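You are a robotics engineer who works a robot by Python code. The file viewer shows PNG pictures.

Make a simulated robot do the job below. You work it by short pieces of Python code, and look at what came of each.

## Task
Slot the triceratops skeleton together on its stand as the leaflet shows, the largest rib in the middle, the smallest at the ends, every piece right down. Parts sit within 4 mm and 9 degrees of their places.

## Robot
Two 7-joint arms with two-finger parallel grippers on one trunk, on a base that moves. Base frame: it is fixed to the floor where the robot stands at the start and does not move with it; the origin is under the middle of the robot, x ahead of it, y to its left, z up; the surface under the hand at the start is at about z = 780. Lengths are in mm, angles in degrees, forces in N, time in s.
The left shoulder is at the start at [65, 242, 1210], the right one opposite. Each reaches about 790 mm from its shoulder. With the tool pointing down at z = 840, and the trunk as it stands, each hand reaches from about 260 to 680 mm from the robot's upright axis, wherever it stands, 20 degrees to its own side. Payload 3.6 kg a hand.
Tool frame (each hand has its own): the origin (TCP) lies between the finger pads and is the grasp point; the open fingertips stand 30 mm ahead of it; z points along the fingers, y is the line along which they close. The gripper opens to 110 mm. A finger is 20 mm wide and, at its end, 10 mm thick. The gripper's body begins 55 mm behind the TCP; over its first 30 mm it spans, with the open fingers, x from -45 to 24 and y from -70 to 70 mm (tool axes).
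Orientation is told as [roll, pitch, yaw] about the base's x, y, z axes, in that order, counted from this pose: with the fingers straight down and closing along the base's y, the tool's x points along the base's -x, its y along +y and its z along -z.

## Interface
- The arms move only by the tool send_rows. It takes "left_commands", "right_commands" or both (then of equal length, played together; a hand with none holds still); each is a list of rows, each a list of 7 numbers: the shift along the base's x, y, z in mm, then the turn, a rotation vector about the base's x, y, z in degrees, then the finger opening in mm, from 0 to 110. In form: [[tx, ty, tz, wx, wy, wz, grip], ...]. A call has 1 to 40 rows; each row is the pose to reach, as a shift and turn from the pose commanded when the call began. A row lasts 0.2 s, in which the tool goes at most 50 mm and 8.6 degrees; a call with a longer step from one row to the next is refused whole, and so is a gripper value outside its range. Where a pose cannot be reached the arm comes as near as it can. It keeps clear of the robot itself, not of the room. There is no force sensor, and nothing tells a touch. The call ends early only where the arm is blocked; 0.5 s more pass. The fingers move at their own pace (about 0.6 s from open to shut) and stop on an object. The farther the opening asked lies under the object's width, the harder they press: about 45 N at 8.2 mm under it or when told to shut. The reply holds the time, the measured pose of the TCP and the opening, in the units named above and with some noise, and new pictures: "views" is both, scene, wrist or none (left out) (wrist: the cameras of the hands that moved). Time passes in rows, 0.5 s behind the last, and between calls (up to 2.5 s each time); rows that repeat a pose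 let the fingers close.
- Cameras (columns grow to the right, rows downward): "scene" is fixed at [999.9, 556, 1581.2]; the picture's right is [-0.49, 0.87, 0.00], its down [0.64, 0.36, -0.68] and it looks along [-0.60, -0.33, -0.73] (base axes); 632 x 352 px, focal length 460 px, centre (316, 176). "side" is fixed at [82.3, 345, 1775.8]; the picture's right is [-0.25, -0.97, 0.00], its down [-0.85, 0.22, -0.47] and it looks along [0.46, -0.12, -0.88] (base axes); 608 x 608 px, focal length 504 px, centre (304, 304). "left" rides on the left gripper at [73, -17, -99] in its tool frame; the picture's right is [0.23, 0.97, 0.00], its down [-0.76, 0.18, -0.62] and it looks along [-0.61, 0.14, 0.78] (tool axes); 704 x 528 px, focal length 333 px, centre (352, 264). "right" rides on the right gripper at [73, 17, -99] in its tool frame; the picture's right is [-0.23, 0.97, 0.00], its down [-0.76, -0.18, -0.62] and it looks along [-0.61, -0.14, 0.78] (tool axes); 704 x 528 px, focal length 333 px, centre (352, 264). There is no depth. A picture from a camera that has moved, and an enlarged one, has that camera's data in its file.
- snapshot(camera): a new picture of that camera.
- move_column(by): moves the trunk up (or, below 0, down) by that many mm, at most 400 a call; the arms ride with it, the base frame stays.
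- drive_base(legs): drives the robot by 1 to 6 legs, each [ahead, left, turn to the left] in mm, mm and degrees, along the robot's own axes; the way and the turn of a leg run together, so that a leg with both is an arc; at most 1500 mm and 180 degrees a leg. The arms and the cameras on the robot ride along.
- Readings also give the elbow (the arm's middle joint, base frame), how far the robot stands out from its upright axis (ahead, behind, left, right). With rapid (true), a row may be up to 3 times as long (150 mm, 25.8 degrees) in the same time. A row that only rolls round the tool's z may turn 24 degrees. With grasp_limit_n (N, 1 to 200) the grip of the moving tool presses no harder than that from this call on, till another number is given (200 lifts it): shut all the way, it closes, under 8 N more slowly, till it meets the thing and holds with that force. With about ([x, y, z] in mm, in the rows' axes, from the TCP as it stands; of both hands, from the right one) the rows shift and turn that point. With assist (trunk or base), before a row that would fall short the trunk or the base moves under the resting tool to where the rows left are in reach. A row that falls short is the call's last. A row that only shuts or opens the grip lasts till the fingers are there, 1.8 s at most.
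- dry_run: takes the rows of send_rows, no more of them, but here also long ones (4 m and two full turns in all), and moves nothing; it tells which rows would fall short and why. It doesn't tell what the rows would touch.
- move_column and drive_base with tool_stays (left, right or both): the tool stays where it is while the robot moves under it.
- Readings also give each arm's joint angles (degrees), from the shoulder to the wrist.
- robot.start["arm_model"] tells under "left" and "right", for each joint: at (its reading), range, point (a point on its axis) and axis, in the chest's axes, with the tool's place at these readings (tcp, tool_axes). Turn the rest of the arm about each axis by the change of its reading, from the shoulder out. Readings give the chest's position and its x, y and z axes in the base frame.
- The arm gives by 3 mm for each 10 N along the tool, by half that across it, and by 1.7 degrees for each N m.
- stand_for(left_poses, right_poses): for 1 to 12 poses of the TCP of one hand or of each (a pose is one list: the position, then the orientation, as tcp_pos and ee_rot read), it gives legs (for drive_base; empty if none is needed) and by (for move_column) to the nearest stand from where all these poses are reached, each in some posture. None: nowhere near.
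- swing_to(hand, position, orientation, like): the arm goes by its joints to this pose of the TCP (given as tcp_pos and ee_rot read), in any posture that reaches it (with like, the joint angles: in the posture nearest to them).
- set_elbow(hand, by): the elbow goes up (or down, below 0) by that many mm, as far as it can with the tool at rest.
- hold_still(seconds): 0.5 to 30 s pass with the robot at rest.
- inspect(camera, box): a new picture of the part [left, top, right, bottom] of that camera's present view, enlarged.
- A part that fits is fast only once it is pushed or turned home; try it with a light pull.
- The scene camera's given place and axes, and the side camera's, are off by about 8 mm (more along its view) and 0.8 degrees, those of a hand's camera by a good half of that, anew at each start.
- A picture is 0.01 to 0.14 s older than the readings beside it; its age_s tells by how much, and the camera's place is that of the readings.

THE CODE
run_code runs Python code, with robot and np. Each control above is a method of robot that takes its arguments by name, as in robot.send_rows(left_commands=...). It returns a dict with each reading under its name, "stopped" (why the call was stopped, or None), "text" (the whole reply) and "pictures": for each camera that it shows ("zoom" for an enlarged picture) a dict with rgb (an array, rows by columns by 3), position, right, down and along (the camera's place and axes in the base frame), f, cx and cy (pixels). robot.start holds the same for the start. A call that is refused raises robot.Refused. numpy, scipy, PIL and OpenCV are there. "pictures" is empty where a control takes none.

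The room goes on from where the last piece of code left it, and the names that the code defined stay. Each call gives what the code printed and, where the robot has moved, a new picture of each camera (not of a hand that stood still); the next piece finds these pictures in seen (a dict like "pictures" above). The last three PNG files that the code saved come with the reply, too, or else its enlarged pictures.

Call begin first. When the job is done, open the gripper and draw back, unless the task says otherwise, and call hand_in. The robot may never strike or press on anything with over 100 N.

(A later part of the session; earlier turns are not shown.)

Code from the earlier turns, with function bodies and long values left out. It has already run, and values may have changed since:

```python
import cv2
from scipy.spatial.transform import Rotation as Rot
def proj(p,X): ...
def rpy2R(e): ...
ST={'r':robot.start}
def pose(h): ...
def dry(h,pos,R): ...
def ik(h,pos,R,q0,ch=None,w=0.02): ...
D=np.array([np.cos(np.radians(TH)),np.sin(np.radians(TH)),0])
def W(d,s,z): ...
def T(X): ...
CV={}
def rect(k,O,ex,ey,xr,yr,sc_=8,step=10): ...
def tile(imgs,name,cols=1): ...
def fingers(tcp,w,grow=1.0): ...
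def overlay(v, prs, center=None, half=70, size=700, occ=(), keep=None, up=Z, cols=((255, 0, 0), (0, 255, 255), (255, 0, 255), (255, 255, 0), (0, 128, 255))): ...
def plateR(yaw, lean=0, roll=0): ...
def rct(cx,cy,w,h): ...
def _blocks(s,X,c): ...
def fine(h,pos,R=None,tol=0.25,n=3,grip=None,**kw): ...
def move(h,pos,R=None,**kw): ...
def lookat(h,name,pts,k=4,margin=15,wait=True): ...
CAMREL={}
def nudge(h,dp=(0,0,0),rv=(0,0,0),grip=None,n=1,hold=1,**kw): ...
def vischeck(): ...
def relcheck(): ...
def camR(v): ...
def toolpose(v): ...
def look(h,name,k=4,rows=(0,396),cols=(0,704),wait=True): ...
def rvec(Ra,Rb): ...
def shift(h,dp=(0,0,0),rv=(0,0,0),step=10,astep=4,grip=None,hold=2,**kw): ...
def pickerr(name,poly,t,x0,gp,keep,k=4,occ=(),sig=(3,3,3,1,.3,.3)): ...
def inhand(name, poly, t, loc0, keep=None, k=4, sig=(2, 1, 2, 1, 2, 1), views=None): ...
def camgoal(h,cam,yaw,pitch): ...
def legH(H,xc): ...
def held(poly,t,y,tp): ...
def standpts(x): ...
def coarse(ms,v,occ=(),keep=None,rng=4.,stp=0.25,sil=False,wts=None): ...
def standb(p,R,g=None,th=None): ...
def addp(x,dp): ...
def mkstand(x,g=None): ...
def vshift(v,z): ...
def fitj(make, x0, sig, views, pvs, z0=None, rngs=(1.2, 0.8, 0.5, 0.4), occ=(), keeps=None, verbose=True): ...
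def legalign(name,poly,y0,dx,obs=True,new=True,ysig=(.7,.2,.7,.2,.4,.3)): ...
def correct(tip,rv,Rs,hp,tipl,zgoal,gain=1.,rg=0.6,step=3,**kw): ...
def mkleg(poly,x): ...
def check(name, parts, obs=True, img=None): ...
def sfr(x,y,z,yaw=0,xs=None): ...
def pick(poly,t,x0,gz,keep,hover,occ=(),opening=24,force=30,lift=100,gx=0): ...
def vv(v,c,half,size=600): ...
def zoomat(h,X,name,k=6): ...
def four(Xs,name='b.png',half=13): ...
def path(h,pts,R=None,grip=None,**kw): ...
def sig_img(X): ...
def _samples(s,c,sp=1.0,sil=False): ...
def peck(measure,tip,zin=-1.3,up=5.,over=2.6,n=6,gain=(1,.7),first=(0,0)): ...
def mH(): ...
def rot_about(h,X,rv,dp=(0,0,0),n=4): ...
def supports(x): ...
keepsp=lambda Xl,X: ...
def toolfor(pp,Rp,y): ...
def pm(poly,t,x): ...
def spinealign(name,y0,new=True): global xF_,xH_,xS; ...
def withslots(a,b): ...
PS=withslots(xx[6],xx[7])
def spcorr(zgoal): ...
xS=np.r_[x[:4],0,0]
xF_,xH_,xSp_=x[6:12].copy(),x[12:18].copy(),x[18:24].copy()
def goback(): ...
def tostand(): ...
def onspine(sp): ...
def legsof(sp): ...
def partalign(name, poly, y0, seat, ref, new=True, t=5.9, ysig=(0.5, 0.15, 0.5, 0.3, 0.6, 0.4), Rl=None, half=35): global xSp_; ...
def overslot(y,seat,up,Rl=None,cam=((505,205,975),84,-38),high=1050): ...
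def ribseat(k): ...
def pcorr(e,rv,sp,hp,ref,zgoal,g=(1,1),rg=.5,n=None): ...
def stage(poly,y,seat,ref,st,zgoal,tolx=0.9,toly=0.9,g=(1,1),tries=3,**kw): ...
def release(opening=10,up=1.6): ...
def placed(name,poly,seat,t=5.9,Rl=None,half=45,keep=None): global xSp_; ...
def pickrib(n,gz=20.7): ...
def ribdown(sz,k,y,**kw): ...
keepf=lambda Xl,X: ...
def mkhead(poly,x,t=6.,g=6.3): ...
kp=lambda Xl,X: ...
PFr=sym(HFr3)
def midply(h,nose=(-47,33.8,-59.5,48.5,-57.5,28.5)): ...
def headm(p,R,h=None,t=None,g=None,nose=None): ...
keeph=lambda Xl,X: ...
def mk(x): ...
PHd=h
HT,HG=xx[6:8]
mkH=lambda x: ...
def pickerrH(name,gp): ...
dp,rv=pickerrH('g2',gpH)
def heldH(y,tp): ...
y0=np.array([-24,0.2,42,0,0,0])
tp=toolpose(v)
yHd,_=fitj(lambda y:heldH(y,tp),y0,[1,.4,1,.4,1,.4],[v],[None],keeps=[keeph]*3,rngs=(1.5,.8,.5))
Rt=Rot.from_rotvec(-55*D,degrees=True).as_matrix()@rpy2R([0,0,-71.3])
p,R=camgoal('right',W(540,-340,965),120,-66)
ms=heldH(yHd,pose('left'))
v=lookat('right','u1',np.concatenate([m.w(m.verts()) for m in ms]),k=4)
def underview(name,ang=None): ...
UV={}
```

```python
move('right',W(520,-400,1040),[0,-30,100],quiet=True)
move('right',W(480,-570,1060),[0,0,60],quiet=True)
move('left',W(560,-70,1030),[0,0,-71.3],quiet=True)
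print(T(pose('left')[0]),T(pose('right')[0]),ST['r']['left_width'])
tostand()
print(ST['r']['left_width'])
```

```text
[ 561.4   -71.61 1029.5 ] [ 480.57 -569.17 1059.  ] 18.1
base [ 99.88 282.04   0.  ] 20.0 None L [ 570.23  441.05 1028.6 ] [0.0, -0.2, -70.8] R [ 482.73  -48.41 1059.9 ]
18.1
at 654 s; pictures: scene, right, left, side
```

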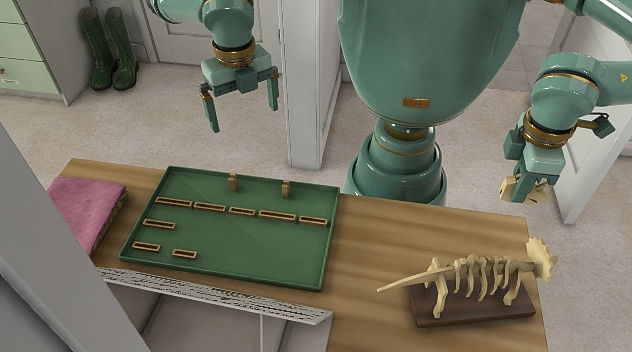

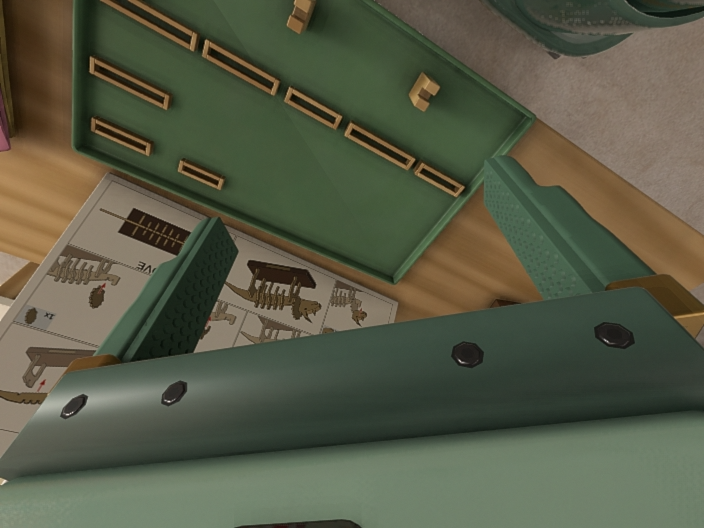

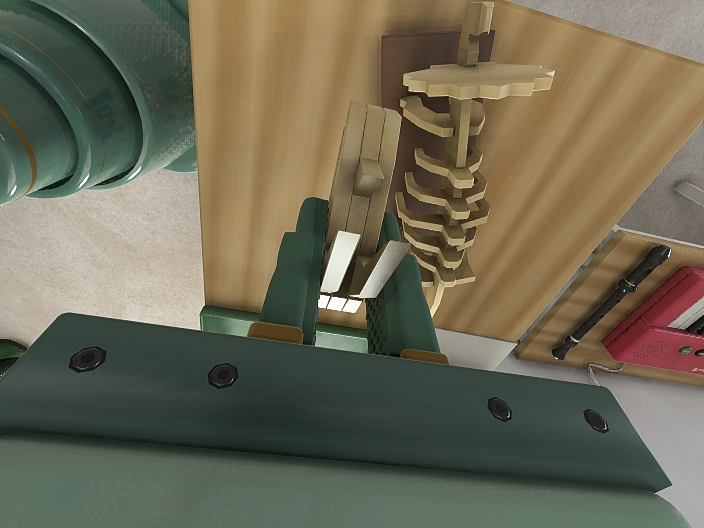

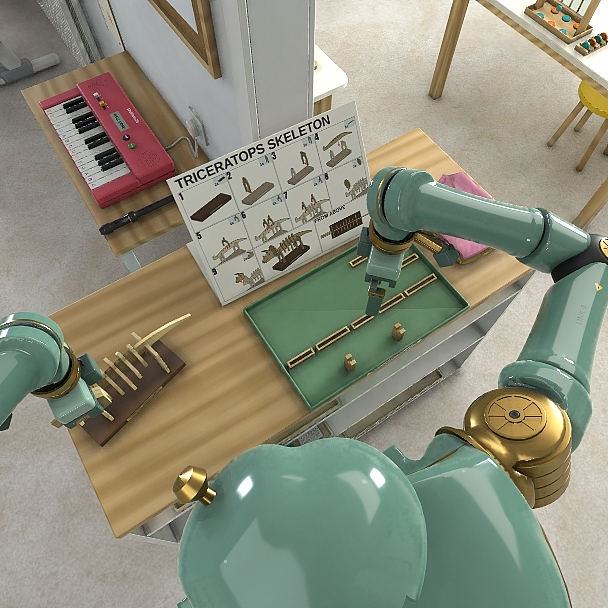

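```python
seatHd=np.array([-42.3,0,5.5]); sp=pm(PS,5.9,xSp_)
pH,RH=toolfor(sp.w(seatHd),plateR(xSp_[3]),yHd)
print('tool at seat',T(pH),sp.l(pH),Rot.from_matrix(RH).as_euler('xyz',degrees=True))
print('frill',np.round(np.array(PFr).min(0),1),np.round(np.array(PFr).max(0),1))
print(dry('left',pH+[0,0,45],RH)[:300]); print(dry('left',pH,RH)[:300])
peg=sp.w([-59,0,39]); print('peg',T(peg))
for cam,yaw,pit in [((470,290,975),82,-38),((450,330,965),75,-38),((440,350,960),70,-40),((430,370,955),65,-42),((440,350,950),80,-45)]:
    pc,Rc=camgoal('right',W(*cam),yaw,pit); v0=CAMREL['right']
    vv=dict(position=pc+Rc@v0[0],right=Rc@v0[1][:,0],down=Rc@v0[1][:,1],along=Rc@v0[1][:,2],f=332.9,cx=352,cy=264)
    print(cam,yaw,pit,'camlocal',sp.l(W(*cam)).round(),'tcp',T(pc).round(),sp.l(pc).round(),'uv',proj(vv,np.array([peg,sp.w([-115,0,20]),sp.w([140,0,0]),sp.w([-60,0,110])])).round().tolist(),'would fall short' in dry('right',pc,Rc))
```

```text
tool at seat [622.71 530.85 924.55] [-66.25  -0.15  47.69] [179.86   0.08 125.13]
frill [-40.1 -71.3] [40.1  0. ]
every row is in reach
every row is in reach
peg [624.78 523.9  915.86]
(470, 290, 975) 82 -38 camlocal [ 125. -211.   98.] tcp [538. 382. 942.] [  55. -121.   65.] uv [[368.0, 273.0], [409.0, 255.0], [68.0, 193.0], [382.0, 357.0]] False
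(450, 330, 965) 75 -38 camlocal [  82. -220.   88.] tcp [529. 413. 932.] [  22. -122.   55.] uv [[361.0, 281.0], [411.0, 259.0], [26.0, 217.0], [375.0, 374.0]] False
(440, 350, 960) 70 -40 camlocal [  60. -224.   83.] tcp [527. 427. 931.] [   9. -120.   54.] uv [[361.0, 274.0], [416.0, 249.0], [21.0, 223.0], [377.0, 369.0]] False
(430, 370, 955) 65 -42 camlocal [  38. -229.   78.] tcp [524. 440. 930.] [  -5. -120.   53.] uv [[360.0, 268.0], [419.0, 240.0], [21.0, 229.0], [377.0, 364.0]] False
(440, 350, 950) 80 -45 camlocal [  60. -224.   73.] tcp [513. 442. 931.] [ -10. -129.   54.] uv [[301.0, 267.0], [356.0, 241.0], [-136.0, 205.0], [315.0, 361.0]] False
at 654 s; pictures: scene, side
```

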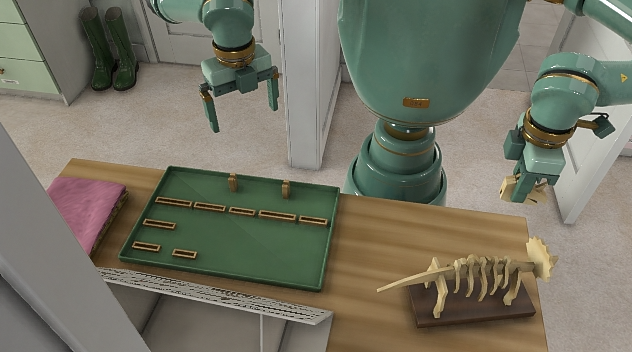

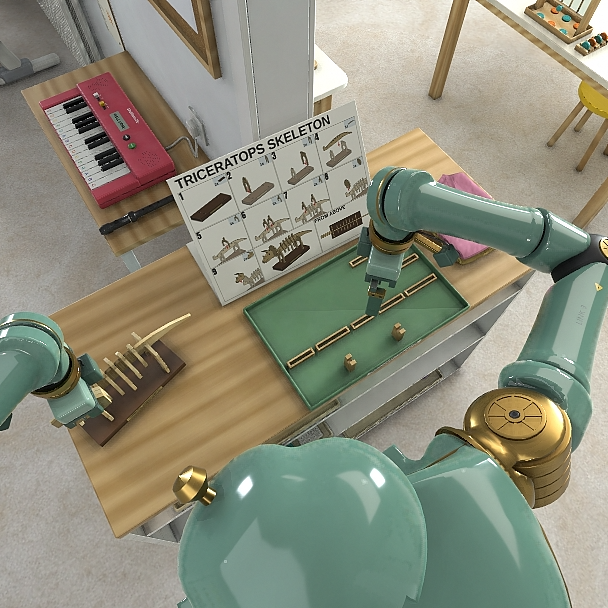

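```python
pc,Rc=camgoal('right',W(422,400,955),58,-42)
print('rtcp',sp.l(pc).round(), dry('right',pc,Rc)[:200])
move('left',W(570,430,1050),RH,quiet=True); move('left',np.r_[pH[:2],1050],RH,quiet=True)
move('right',W(490,150,1040),[0,-15,70],quiet=True)
p1,R1=camgoal('right',W(440,300,1000),70,-38); move('right',p1,R1,quiet=True)
move('right',pc,Rc,quiet=True)
move('left',pH+[0,0,85],RH,step=20,quiet=True)
print(sp.l(pose('left')[0]),sp.l(pose('right')[0]),ST['r']['left_width'],ST['r']['stopped'])
```

```text
rtcp [ -22. -115.   53.] every row is in reach
[-65.46  -1.06 132.94] [ -21.21 -114.85   52.44] 18.1 None
at 662 s; pictures: scene, right, left, side
```

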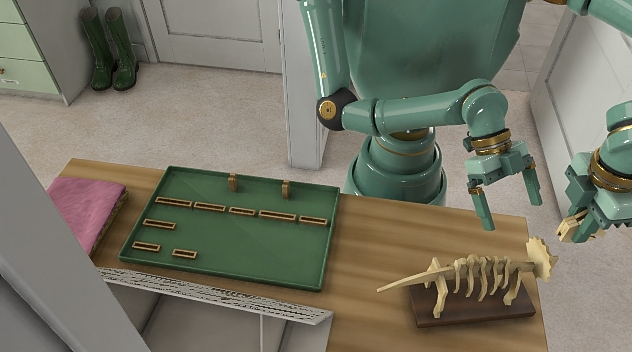

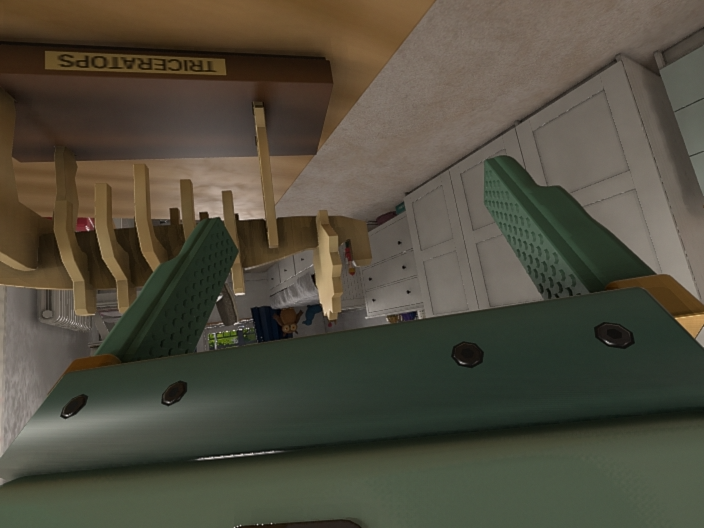

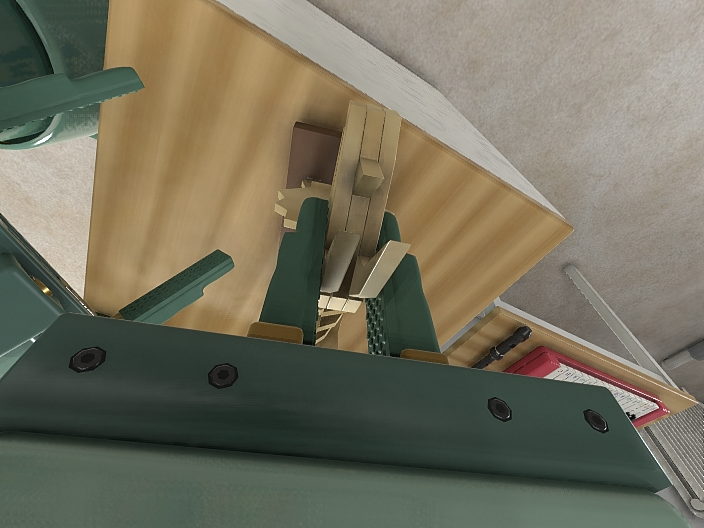

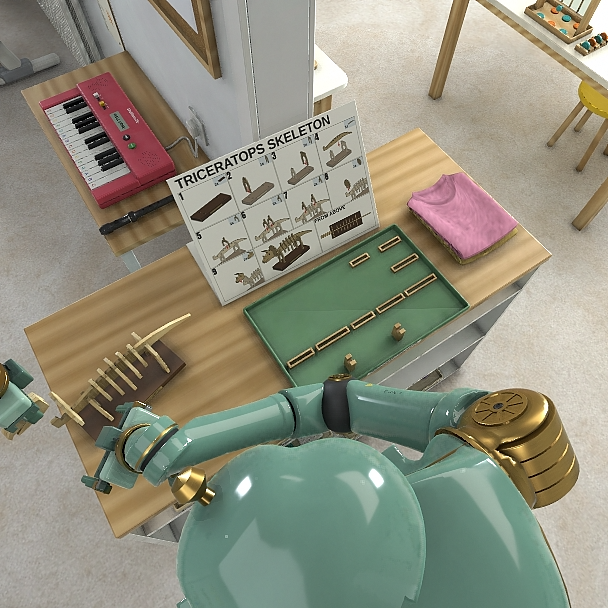

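```python
pc,Rc=camgoal('right',W(422,400,950),58,-49); move('right',pc,Rc,quiet=True)
move('left',pH+[0,0,47],RH,step=8)
def headalign(name='h1',new=True,ysig=(.5,.15,.5,.3,.6,.4),half=55,rng=3.5):
    sp0=pm(PS,5.9,xSp_)
    v=look('left',name,k=4,rows=(60,340),cols=(200,520)) if new else CV[name]; tp=toolpose(v)
    vr=look('right',name+'r',k=4,rows=(40,380),cols=(150,520),wait=False) if new else CV[name+'r']; vr['occ']=fingers(tp,18.3)
    def mk(x):
        sp=pm(PS,5.9,x[6:12]); o=onspine(sp); return heldH(x[:6],tp)+[sp,o[5],o[3],legsof(sp)[0]]
    oc=lambda sp:legsof(sp)[1:]+[onspine(sp)[i] for i in (0,1,2,4)]
    kz=lambda Xl,X:X[:,2]>xS[2]+5
    x0=np.r_[yHd,xSp_]; ms=mk(x0)
    s1=coarse(ms[3:],v,occ=ms[:3]+oc(ms[3]),rng=rng,keep=kz); x1=np.r_[yHd,addp(xSp_,s1)]; ms=mk(x1)
    s2=coarse(ms,vr,occ=oc(ms[3]),rng=4,keep=kz)
    x,vs=fitj(mk,x1,np.r_[ysig,1.5,1.5,1.5,.5,.4,.2],[v,vr],[None,(1.5,.25)],z0=np.r_[x1,np.zeros(6),-s2,0,0,0],rngs=(2,1.2,.8,.5,.4),keeps=[keeph]*3+[None,None,None,kz],occ=oc(ms[3]))
    ms=mk(x); hp=held(PHd,HT,x[:6],tp); sp=ms[3]; ref=np.array([-16.9,0,12]); e=sp.l(hp.w(ref))-(seatHd+ref); rv=sp.R.T@rvec(hp.R,sp.R)
    print('s1',sp.R.T@s1,'err',e,'rot',rv,'inhand',x[:6],'spine',x[6:])
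    c=sp.w([-55,0,45])
    tile([overlay(v_,ms,c,(half,half),800,keep=kz,occ=oc(sp)) for v_ in vs],'a.png',2)
    return x,e,rv,sp,hp
st=headalign()
```

```text
left [411.1 709.8 970.7] [  0.2  -0.1 -54.8] w 18.1 err [ 1.31  1.53 -0.85] [ 0.02 -0.06  0.07] q [81.4, 43.3, -76.1, 91.0, 116.0, -113.6, 8.7]
fitj ['270/295 229/253 213/226 44/56 26/27 36/37', '159/190 93/104 69/97 291/320 300/328 93/125 398/398'] med 0.084 cams [[-1.2, 1.3, 0.4, 0.1, 0.1, -0.1]]
s1 [-2.17 -0.49 -1.62] err [-0.03  0.66 48.02] rot [-0.12 -0.16  0.43] inhand [-23.88   0.03  42.11   0.15  -0.03   0.01] spine [639.27 469.19 875.83  34.74  -0.05   0.09]
at 664 s; pictures: scene, right, left, side, a.png
```

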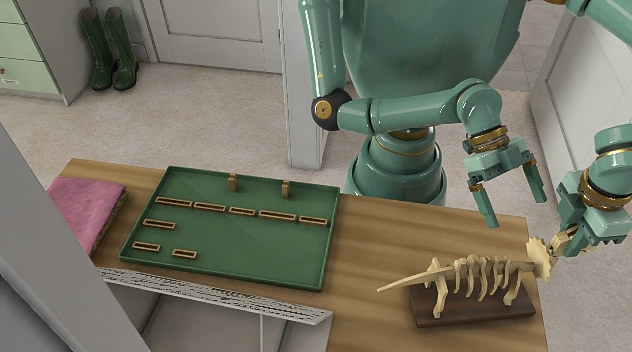

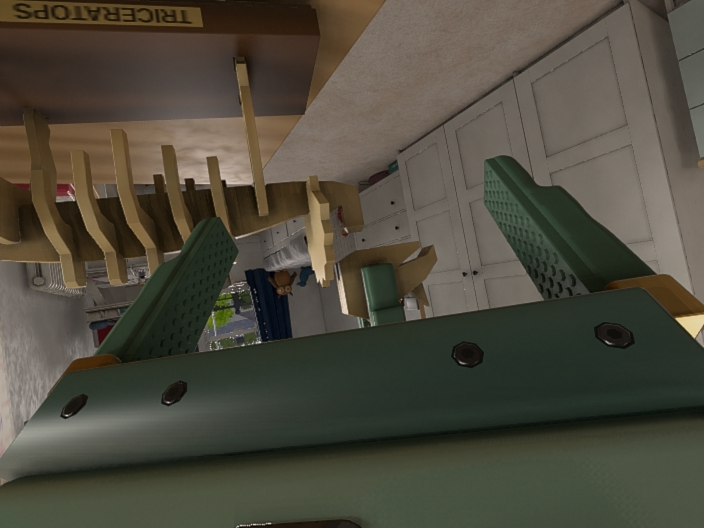

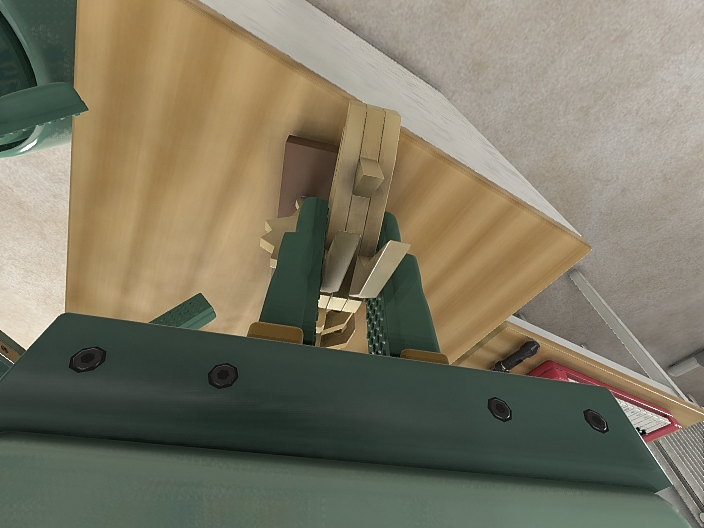

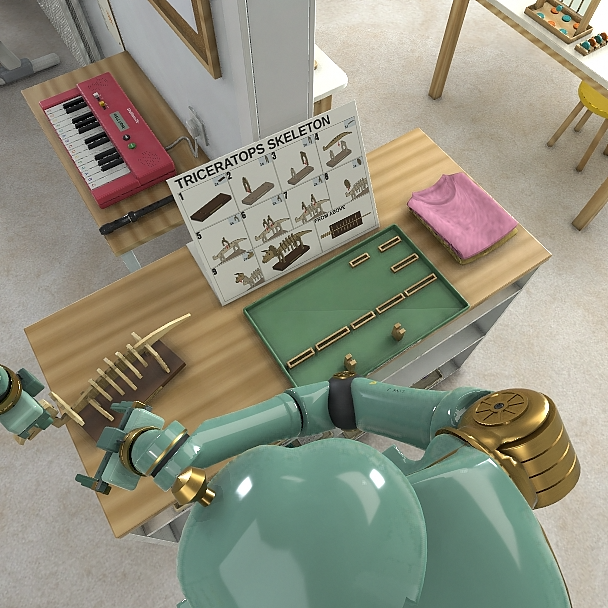

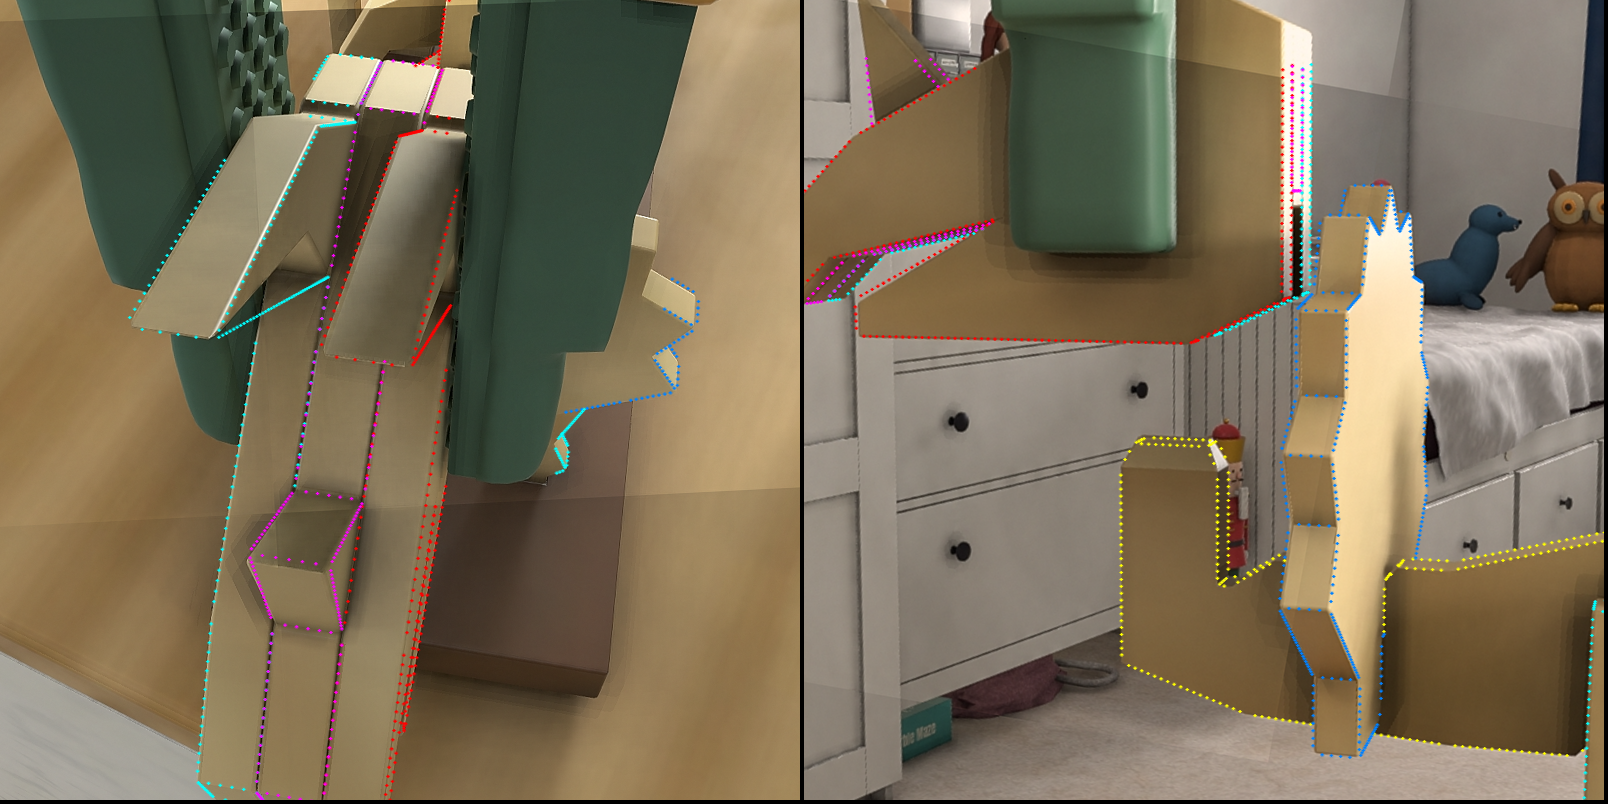

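```python
refH=np.array([-16.9,0,12])
pcorr(*st[1:],refH,36.5); st=headalign()
```

```text
path None got [ -1.   -0.5 -10.8] now [623.29 531.85 960.  ] [0.0, -0.1, -55.3] 18.1
fitj ['267/295 221/253 203/226 6/6 51/55 31/39 23/23', '191/227 97/119 128/172 298/320 304/329 94/125 393/393'] med 0.092 cams [[-1.0, 0.2, -0.3, -0.0, 0.1, 0.1]]
s1 [-2.03 -1.24 -1.97] err [ 1.02  0.3  36.1 ] rot [-0.05 -0.28 -0.35] inhand [-24.03   0.02  42.15   0.14  -0.1    0.08] spine [638.69 468.86 874.86  34.96   0.06   0.08]
at 667 s; pictures: scene, left, side, a.png
```

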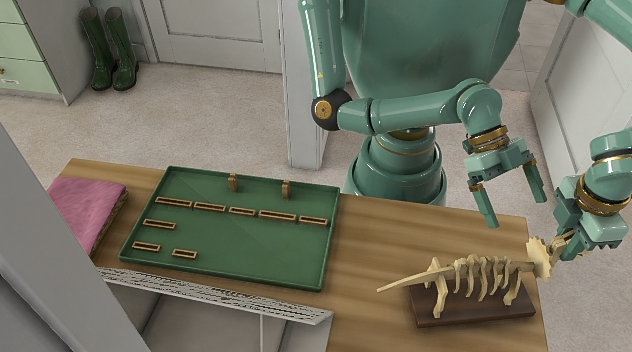

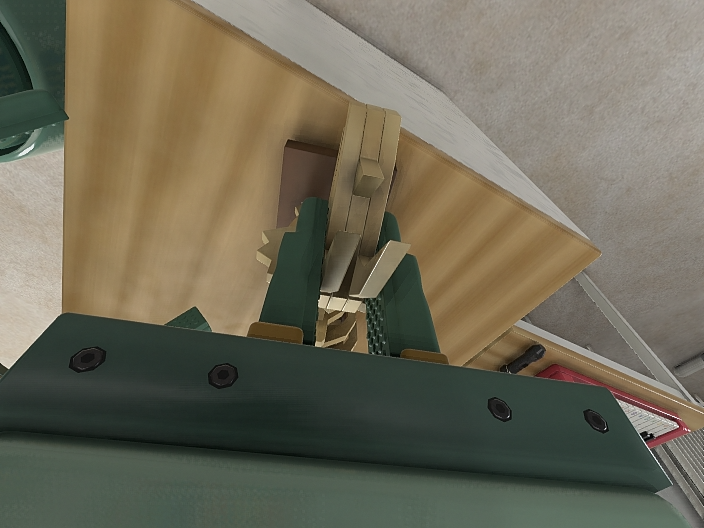

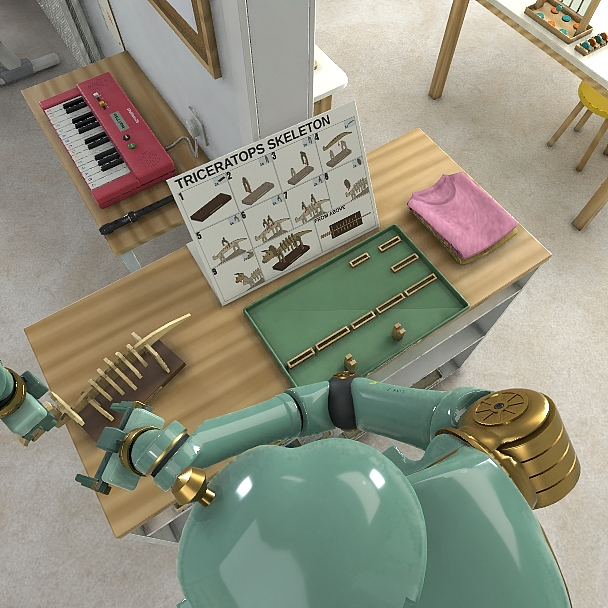

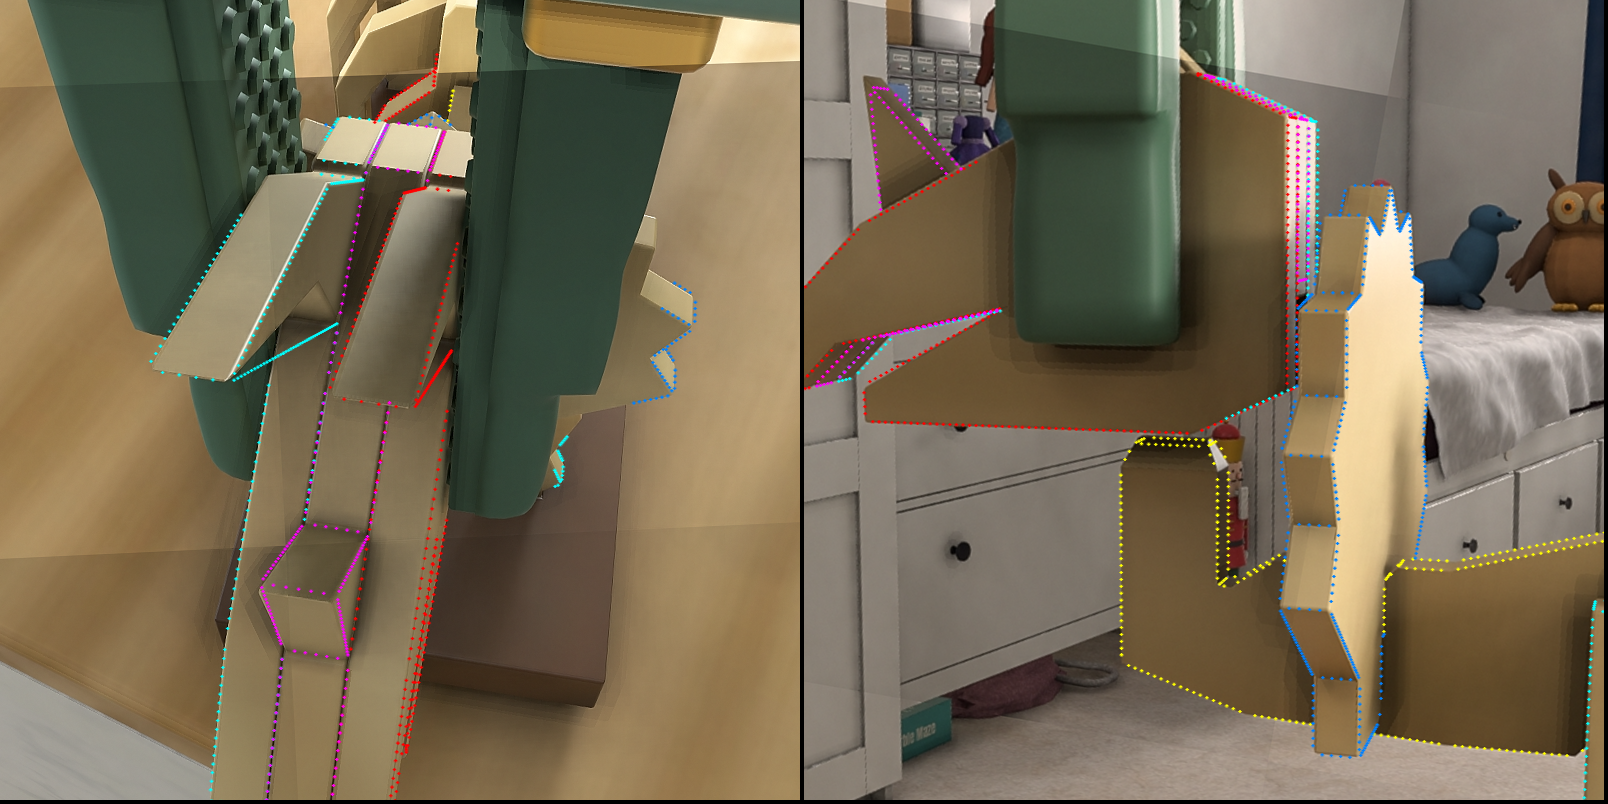

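```python
CV['href']=CV['h1r']; spref=st[3]
def moved(name='h1r'):
    # image shift (mm) of patches of the skeleton against the reference picture, and of the background
    a=CV['href']; b=CV[name]; o={}
    ga=a['rgb'].astype(np.float32).mean(2); gb=b['rgb'].astype(np.float32).mean(2)
    for k,(X,hw) in dict(frill=([-32,-30,12],(35,50)),neck=([-15,-3,12],(50,70)),rib=([60,-15,30],(70,70)),leg=([1,-22,-62],(50,50))).items():
        u,w=proj(a,spref.w(X)[None])[0].astype(int); u0,u1,w0,w1=max(u-hw[0],20),u+hw[0],max(w-hw[1],20),w+hw[1]
        t=ga[w0:w1,u0:u1]; r=cv2.matchTemplate(gb[w0-16:w1+16,u0-16:u1+16],t,cv2.TM_CCOEFF_NORMED); j,i=np.unravel_index(r.argmax(),r.shape)
        sub=lambda m,c,p:0.5*(m-p)/(m-2*c+p)
        if 0<i<r.shape[1]-1 and 0<j<r.shape[0]-1: i,j=i+sub(*r[j,i-1:i+2]),j+sub(*r[j-1:j+2,i])
        s_=np.linalg.norm(spref.w(X)-a['position'])/a['f']; o[k]=(round(-(i-16)*s_,2),round((j-16)*s_,2))
    print('moved (tailward, up)',o)
pcorr(*st[1:],refH,27.5,g=(.7,.7)); st=headalign(); moved()
```

```text
path None got [-2.7 -0.7 -8.4] now [620.47 532.   951.7 ] [0.0, -0.1, -55.3] 18.1
fitj ['266/295 220/253 210/226 3/4 68/84 23/23 10/10', '186/210 64/80 115/157 272/284 298/330 95/126 392/396'] med 0.085 cams [[0.0, 0.6, 0.2, -0.0, 0.0, 0.1]]
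s1 [-1.65 -0.38 -1.48] err [-0.05 -0.11 27.81] rot [-0.26 -0.29 -0.38] inhand [-23.96   0.04  41.95   0.13  -0.18   0.03] spine [639.7  468.77 875.51  35.04  -0.26  -0.02]
moved (tailward, up) {'frill': (np.float64(-0.15), np.float64(-0.13)), 'neck': (np.float64(0.82), np.float64(-0.02)), 'rib': (np.float64(-0.04), np.float64(-0.12)), 'leg': (np.float64(-0.01), np.float64(-0.06))}
at 669 s; pictures: scene, left, side, a.png
```

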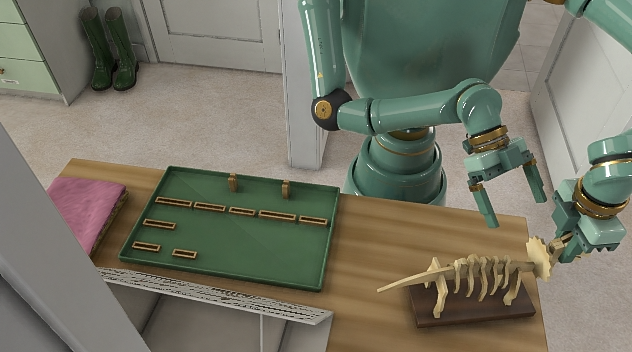

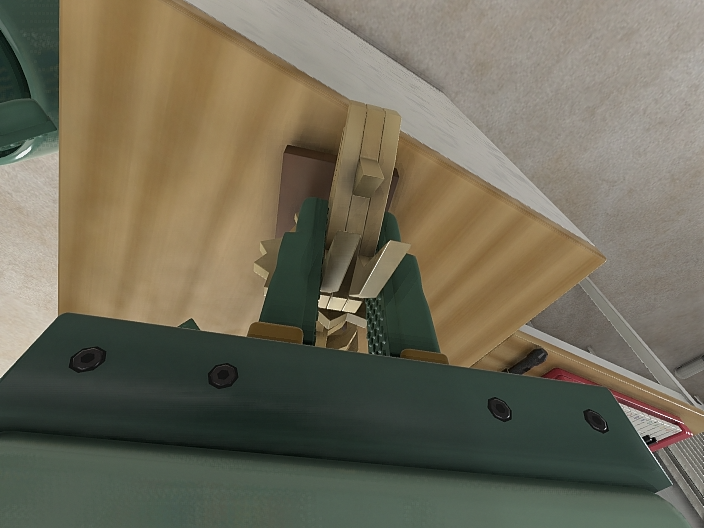

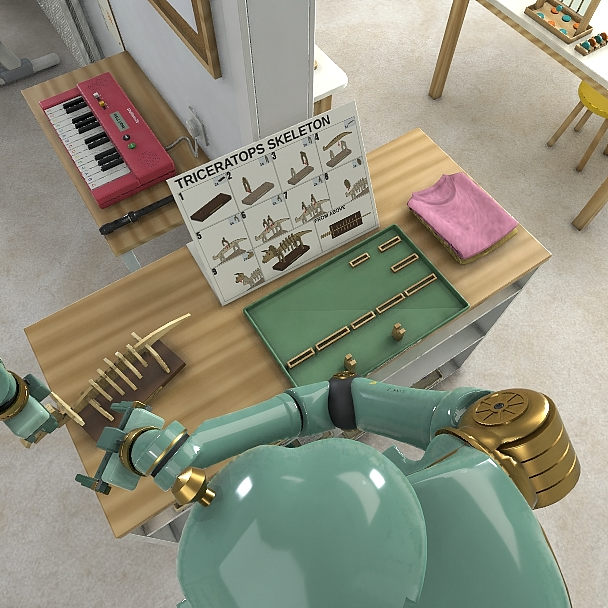

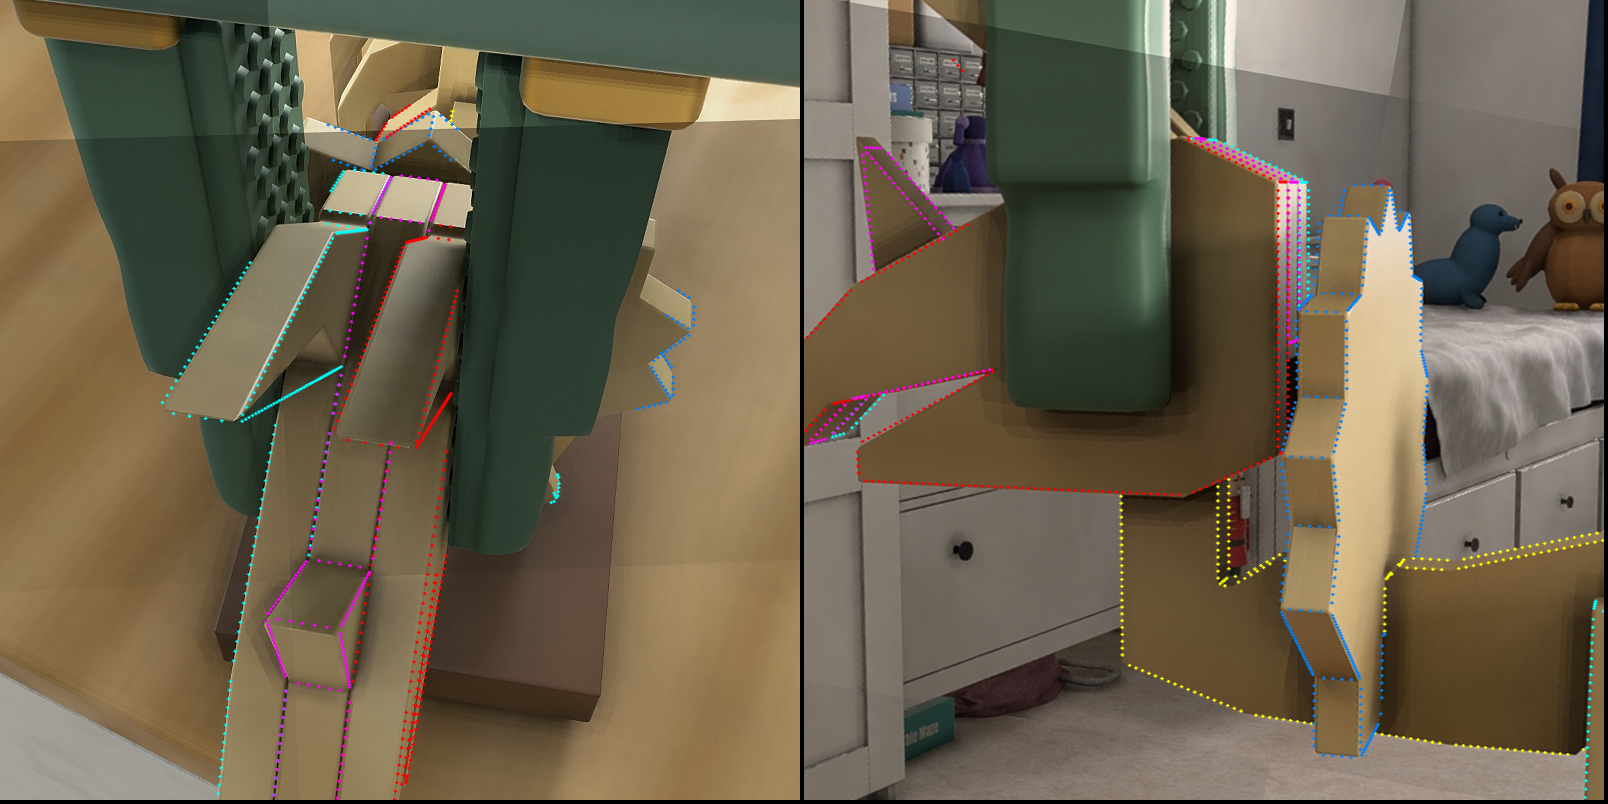

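```python
pcorr(*st[1:],refH,17.5,g=(.5,.5)); st=headalign(); moved()
if abs(st[1][2]-17.5)<1.3 and abs(st[1][0])<1.3 and abs(st[0][11])<0.35:
    pcorr(*st[1:],refH,9.5,g=(.6,.5)); st=headalign(); moved()
```

```text
path None got [ 2.   0.  -9.9] now [622.39 531.42 941.9 ] [0.0, -0.1, -54.7] 18.1
fitj ['266/295 226/254 211/226 42/48 3/3', '200/233 64/69 103/131 240/252 288/328 94/125 387/394'] med 0.086 cams [[1.0, 1.1, 0.1, -0.0, 0.1, 0.1]]
s1 [-1.39  1.15 -1.43] err [-0.1  -0.37 17.09] rot [-0.07 -0.39  0.04] inhand [-24.03  -0.1   41.94   0.14  -0.26   0.17] spine [641.12 468.7  875.26  34.98   0.11   0.07]
moved (tailward, up) {'frill': (np.float64(0.01), np.float64(-0.03)), 'neck': (np.float64(0.45), np.float64(-0.01)), 'rib': (np.float64(0.02), np.float64(0.02)), 'leg': (np.float64(0.01), np.float64(-0.01))}
path None got [ 0.5  1.2 -7. ] now [623.5  531.56 934.1 ] [0.0, -0.1, -54.7] 18.1
fitj ['264/295 224/254 206/226 39/44', '209/258 71/76 111/139 219/220 270/328 96/126 392/393'] med 0.084 cams [[0.5, 0.2, -0.3, -0.0, 0.1, 0.1]]
s1 [-1.32  0.66 -1.38] err [ 0.36 -0.15  9.88] rot [ 0.19 -0.47  0.15] inhand [-24.04  -0.07  41.9    0.14  -0.29   0.15] spine [640.49 468.4  874.9   34.95   0.32   0.07]
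moved (tailward, up) {'frill': (np.float64(0.01), np.float64(0.15)), 'neck': (np.float64(0.8), np.float64(0.16)), 'rib': (np.float64(-0.02), np.float64(0.02)), 'leg': (np.float64(-0.05), np.float64(0.1))}
at 674 s; pictures: scene, left, side, a.png
```

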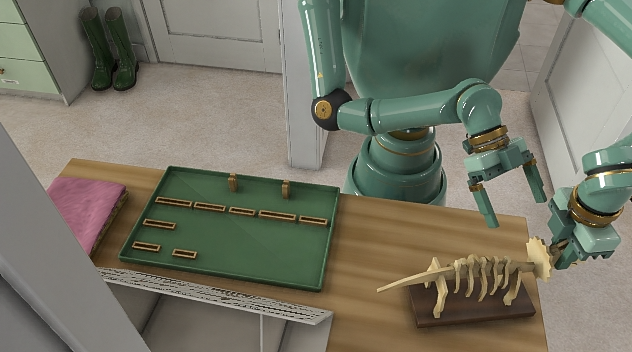

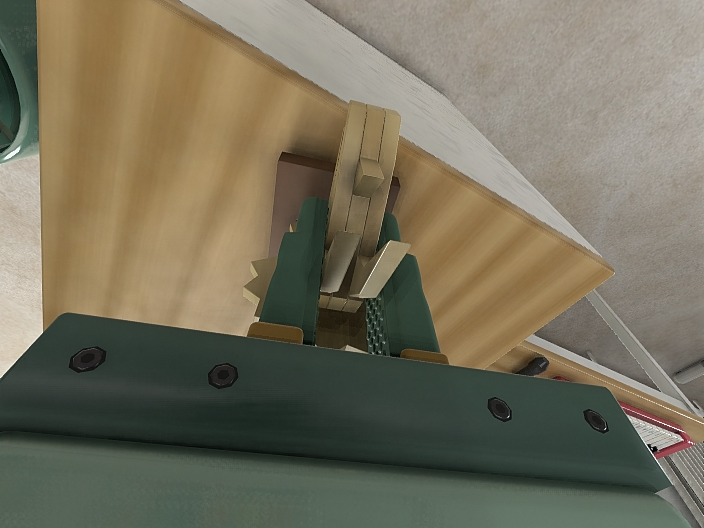

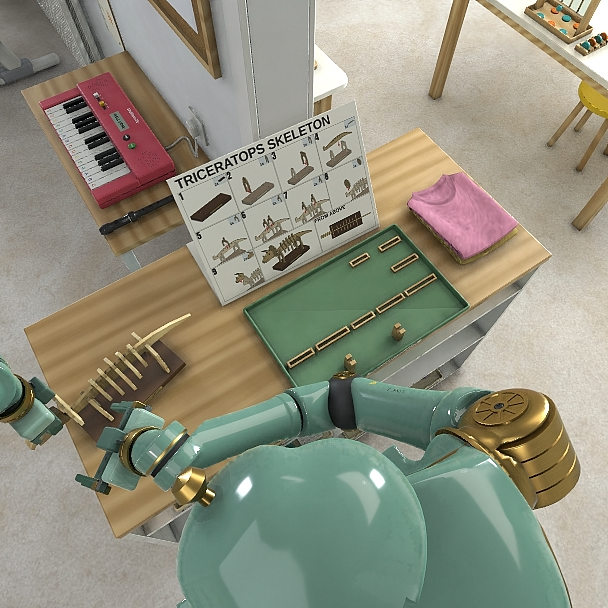

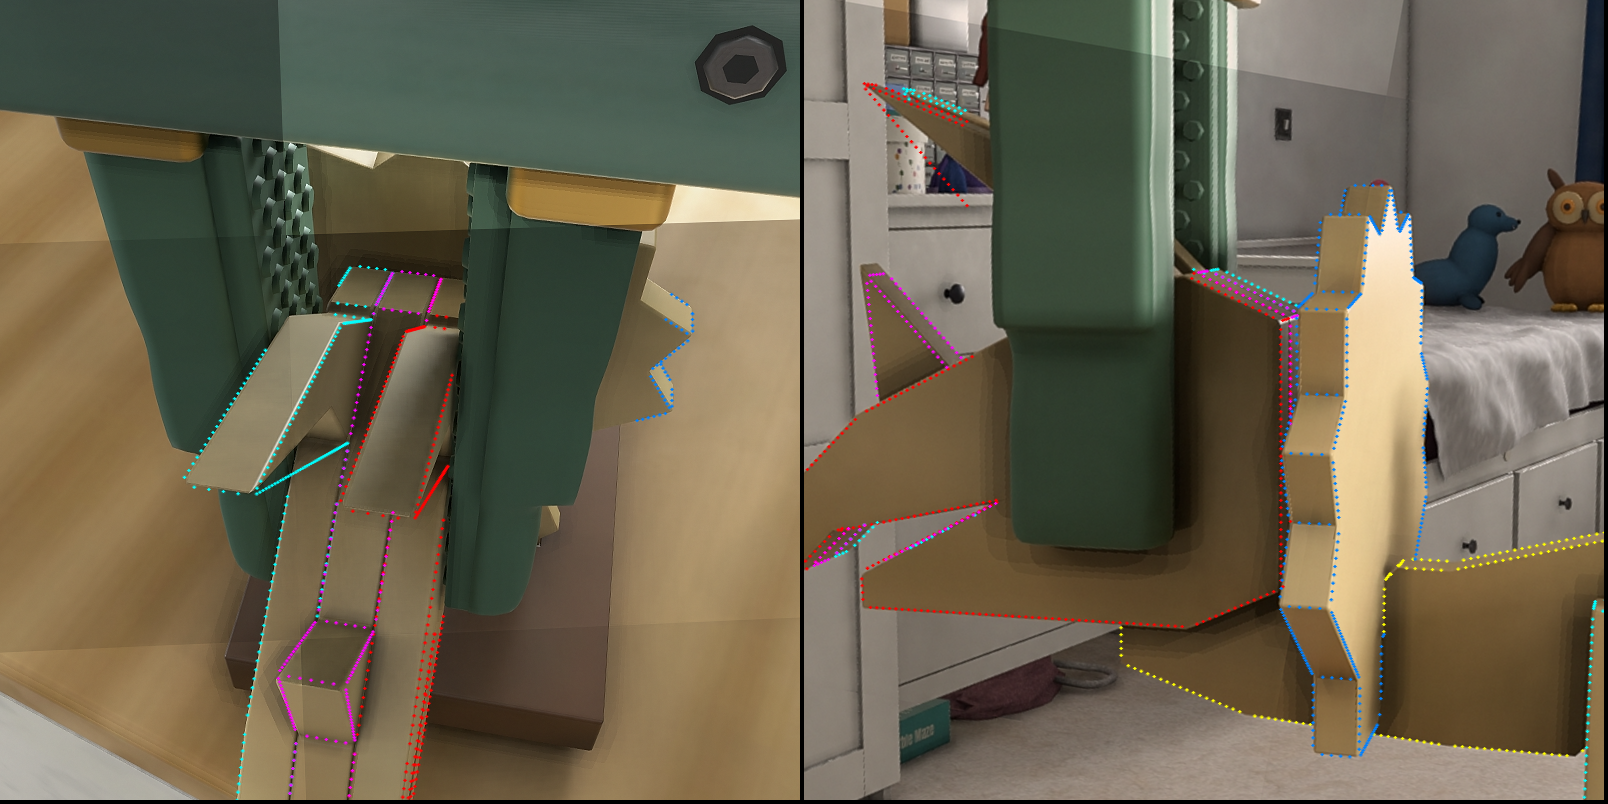

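```python
pcorr(*st[1:],refH,4.5,g=(.5,.3),rg=0); st=headalign(); moved()
if abs(st[1][2]-4.5)<1.2 and abs(st[0][11])<0.35:
    pcorr(*st[1:],refH,1.8,g=(.3,.3),rg=0); st=headalign(); moved()
```

```text
path None got [ 0.2  0.4 -6.5] now [623.7  531.81 927.6 ] [0.0, -0.1, -54.7] 18.1
fitj ['261/295 221/254 210/226 41/44', '202/257 80/84 105/138 214/215 267/328 96/126 397/398'] med 0.084 cams [[0.3, -0.4, 0.7, -0.0, 0.1, 0.2]]
s1 [-0.73  0.06 -0.72] err [ 0.19 -0.07  4.96] rot [-0.04 -0.51  0.12] inhand [-24.02  -0.07  41.89   0.15  -0.27   0.13] spine [640.21 468.   876.    34.95   0.2    0.1 ]
moved (tailward, up) {'frill': (np.float64(0.07), np.float64(0.19)), 'neck': (np.float64(0.14), np.float64(0.16)), 'rib': (np.float64(-0.01), np.float64(0.04)), 'leg': (np.float64(-0.07), np.float64(0.12))}
path None got [-1.   0.7 -4.4] now [622.92 532.61 923.3 ] [0.0, -0.1, -54.7] 18.1
fitj ['266/295 225/254 208/226 41/44', '219/279 96/106 123/159 100/210 190/330 70/126 375/389'] med 0.095 cams [[1.5, 1.6, -0.4, 0.1, 0.2, 0.2]]
s1 [-2.33  0.35 -2.45] err [ 0.14 -0.15  1.99] rot [-0.54 -0.42 -0.05] inhand [-24.06  -0.06  42.08   0.16  -0.18   0.14] spine [640.49 469.28 874.24  35.13  -0.37   0.1 ]
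moved (tailward, up) {'frill': (np.float64(0.27), np.float64(-0.97)), 'neck': (np.float64(-0.57), np.float64(-0.53)), 'rib': (np.float64(-0.01), np.float64(-0.17)), 'leg': (np.float64(-0.0), np.float64(0.02))}
at 677 s; pictures: scene, left, side, a.png
```

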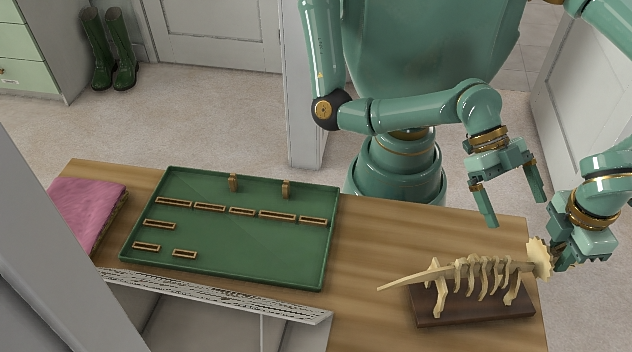

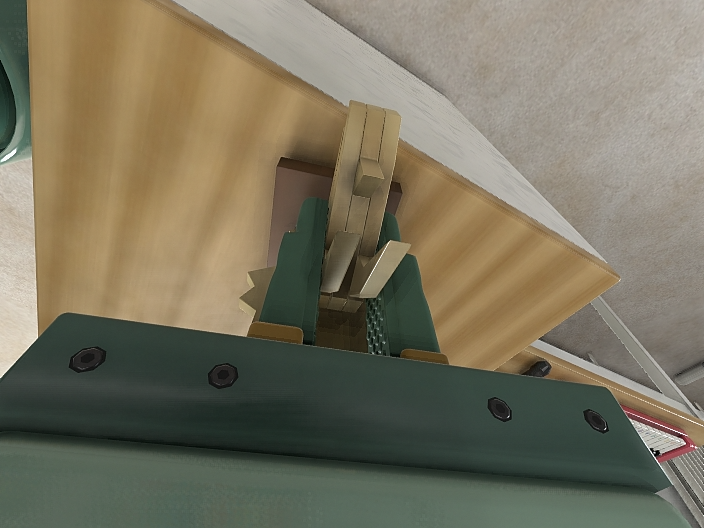

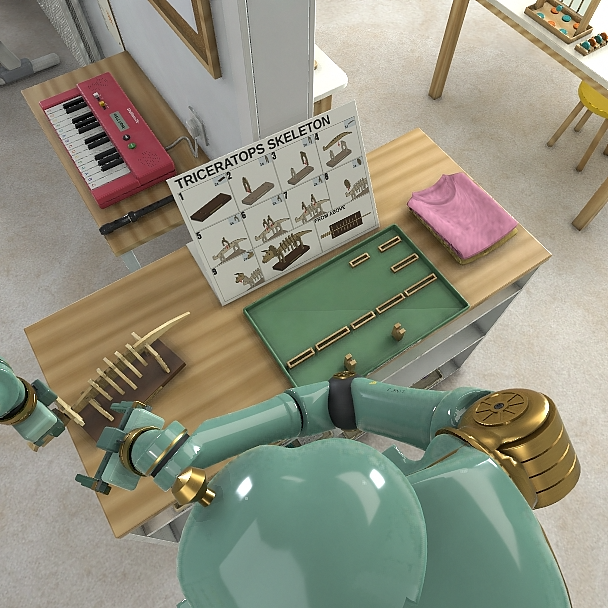

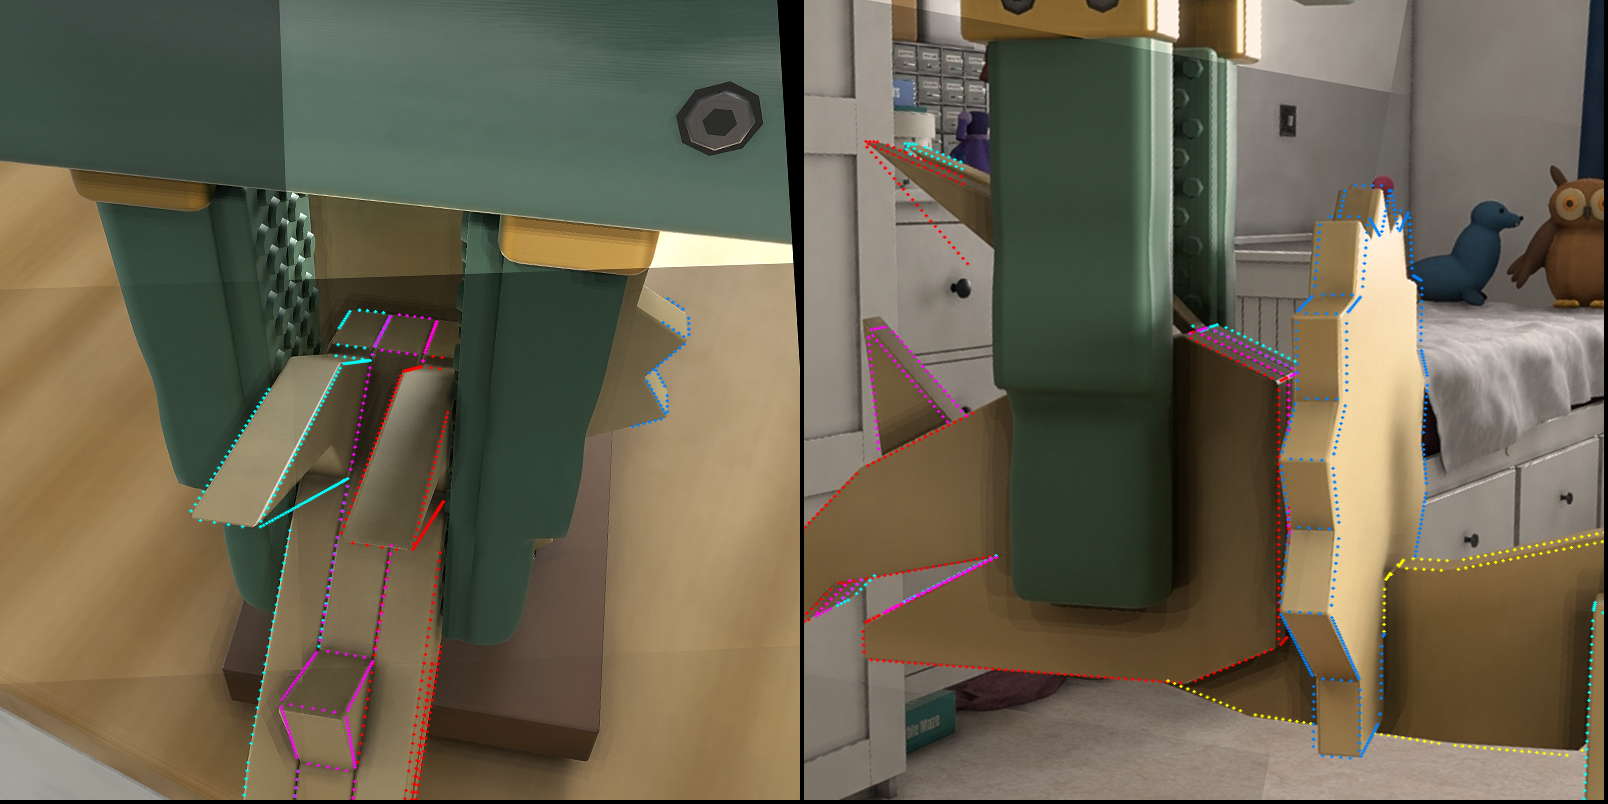

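```python
path('left',[(0,0,.6),(0,0,1.2),(0,0,1.2)]); st=headalign(); moved()
```

```text
path None got [ 0.1 -1.3  3.1] now [622.52 531.48 926.4 ] [0.0, -0.1, -54.7] 18.1
fitj ['264/295 224/254 212/226 39/44', '237/280 94/106 116/158 214/218 288/329 100/128 376/393'] med 0.089 cams [[0.6, -0.1, -0.5, -0.0, 0.1, 0.1]]
s1 [-1.44  0.12 -1.47] err [ 0.18 -0.07  2.91] rot [ 0.   -0.37 -0.02] inhand [-23.99  -0.08  41.89   0.16  -0.24   0.13] spine [640.23 468.34 874.67  35.05   0.18   0.01]
moved (tailward, up) {'frill': (np.float64(-0.35), np.float64(-0.02)), 'neck': (np.float64(-0.33), np.float64(-0.01)), 'rib': (np.float64(-0.43), np.float64(-0.06)), 'leg': (np.float64(-0.13), np.float64(0.09))}
at 678 s; pictures: scene, side, a.png
```

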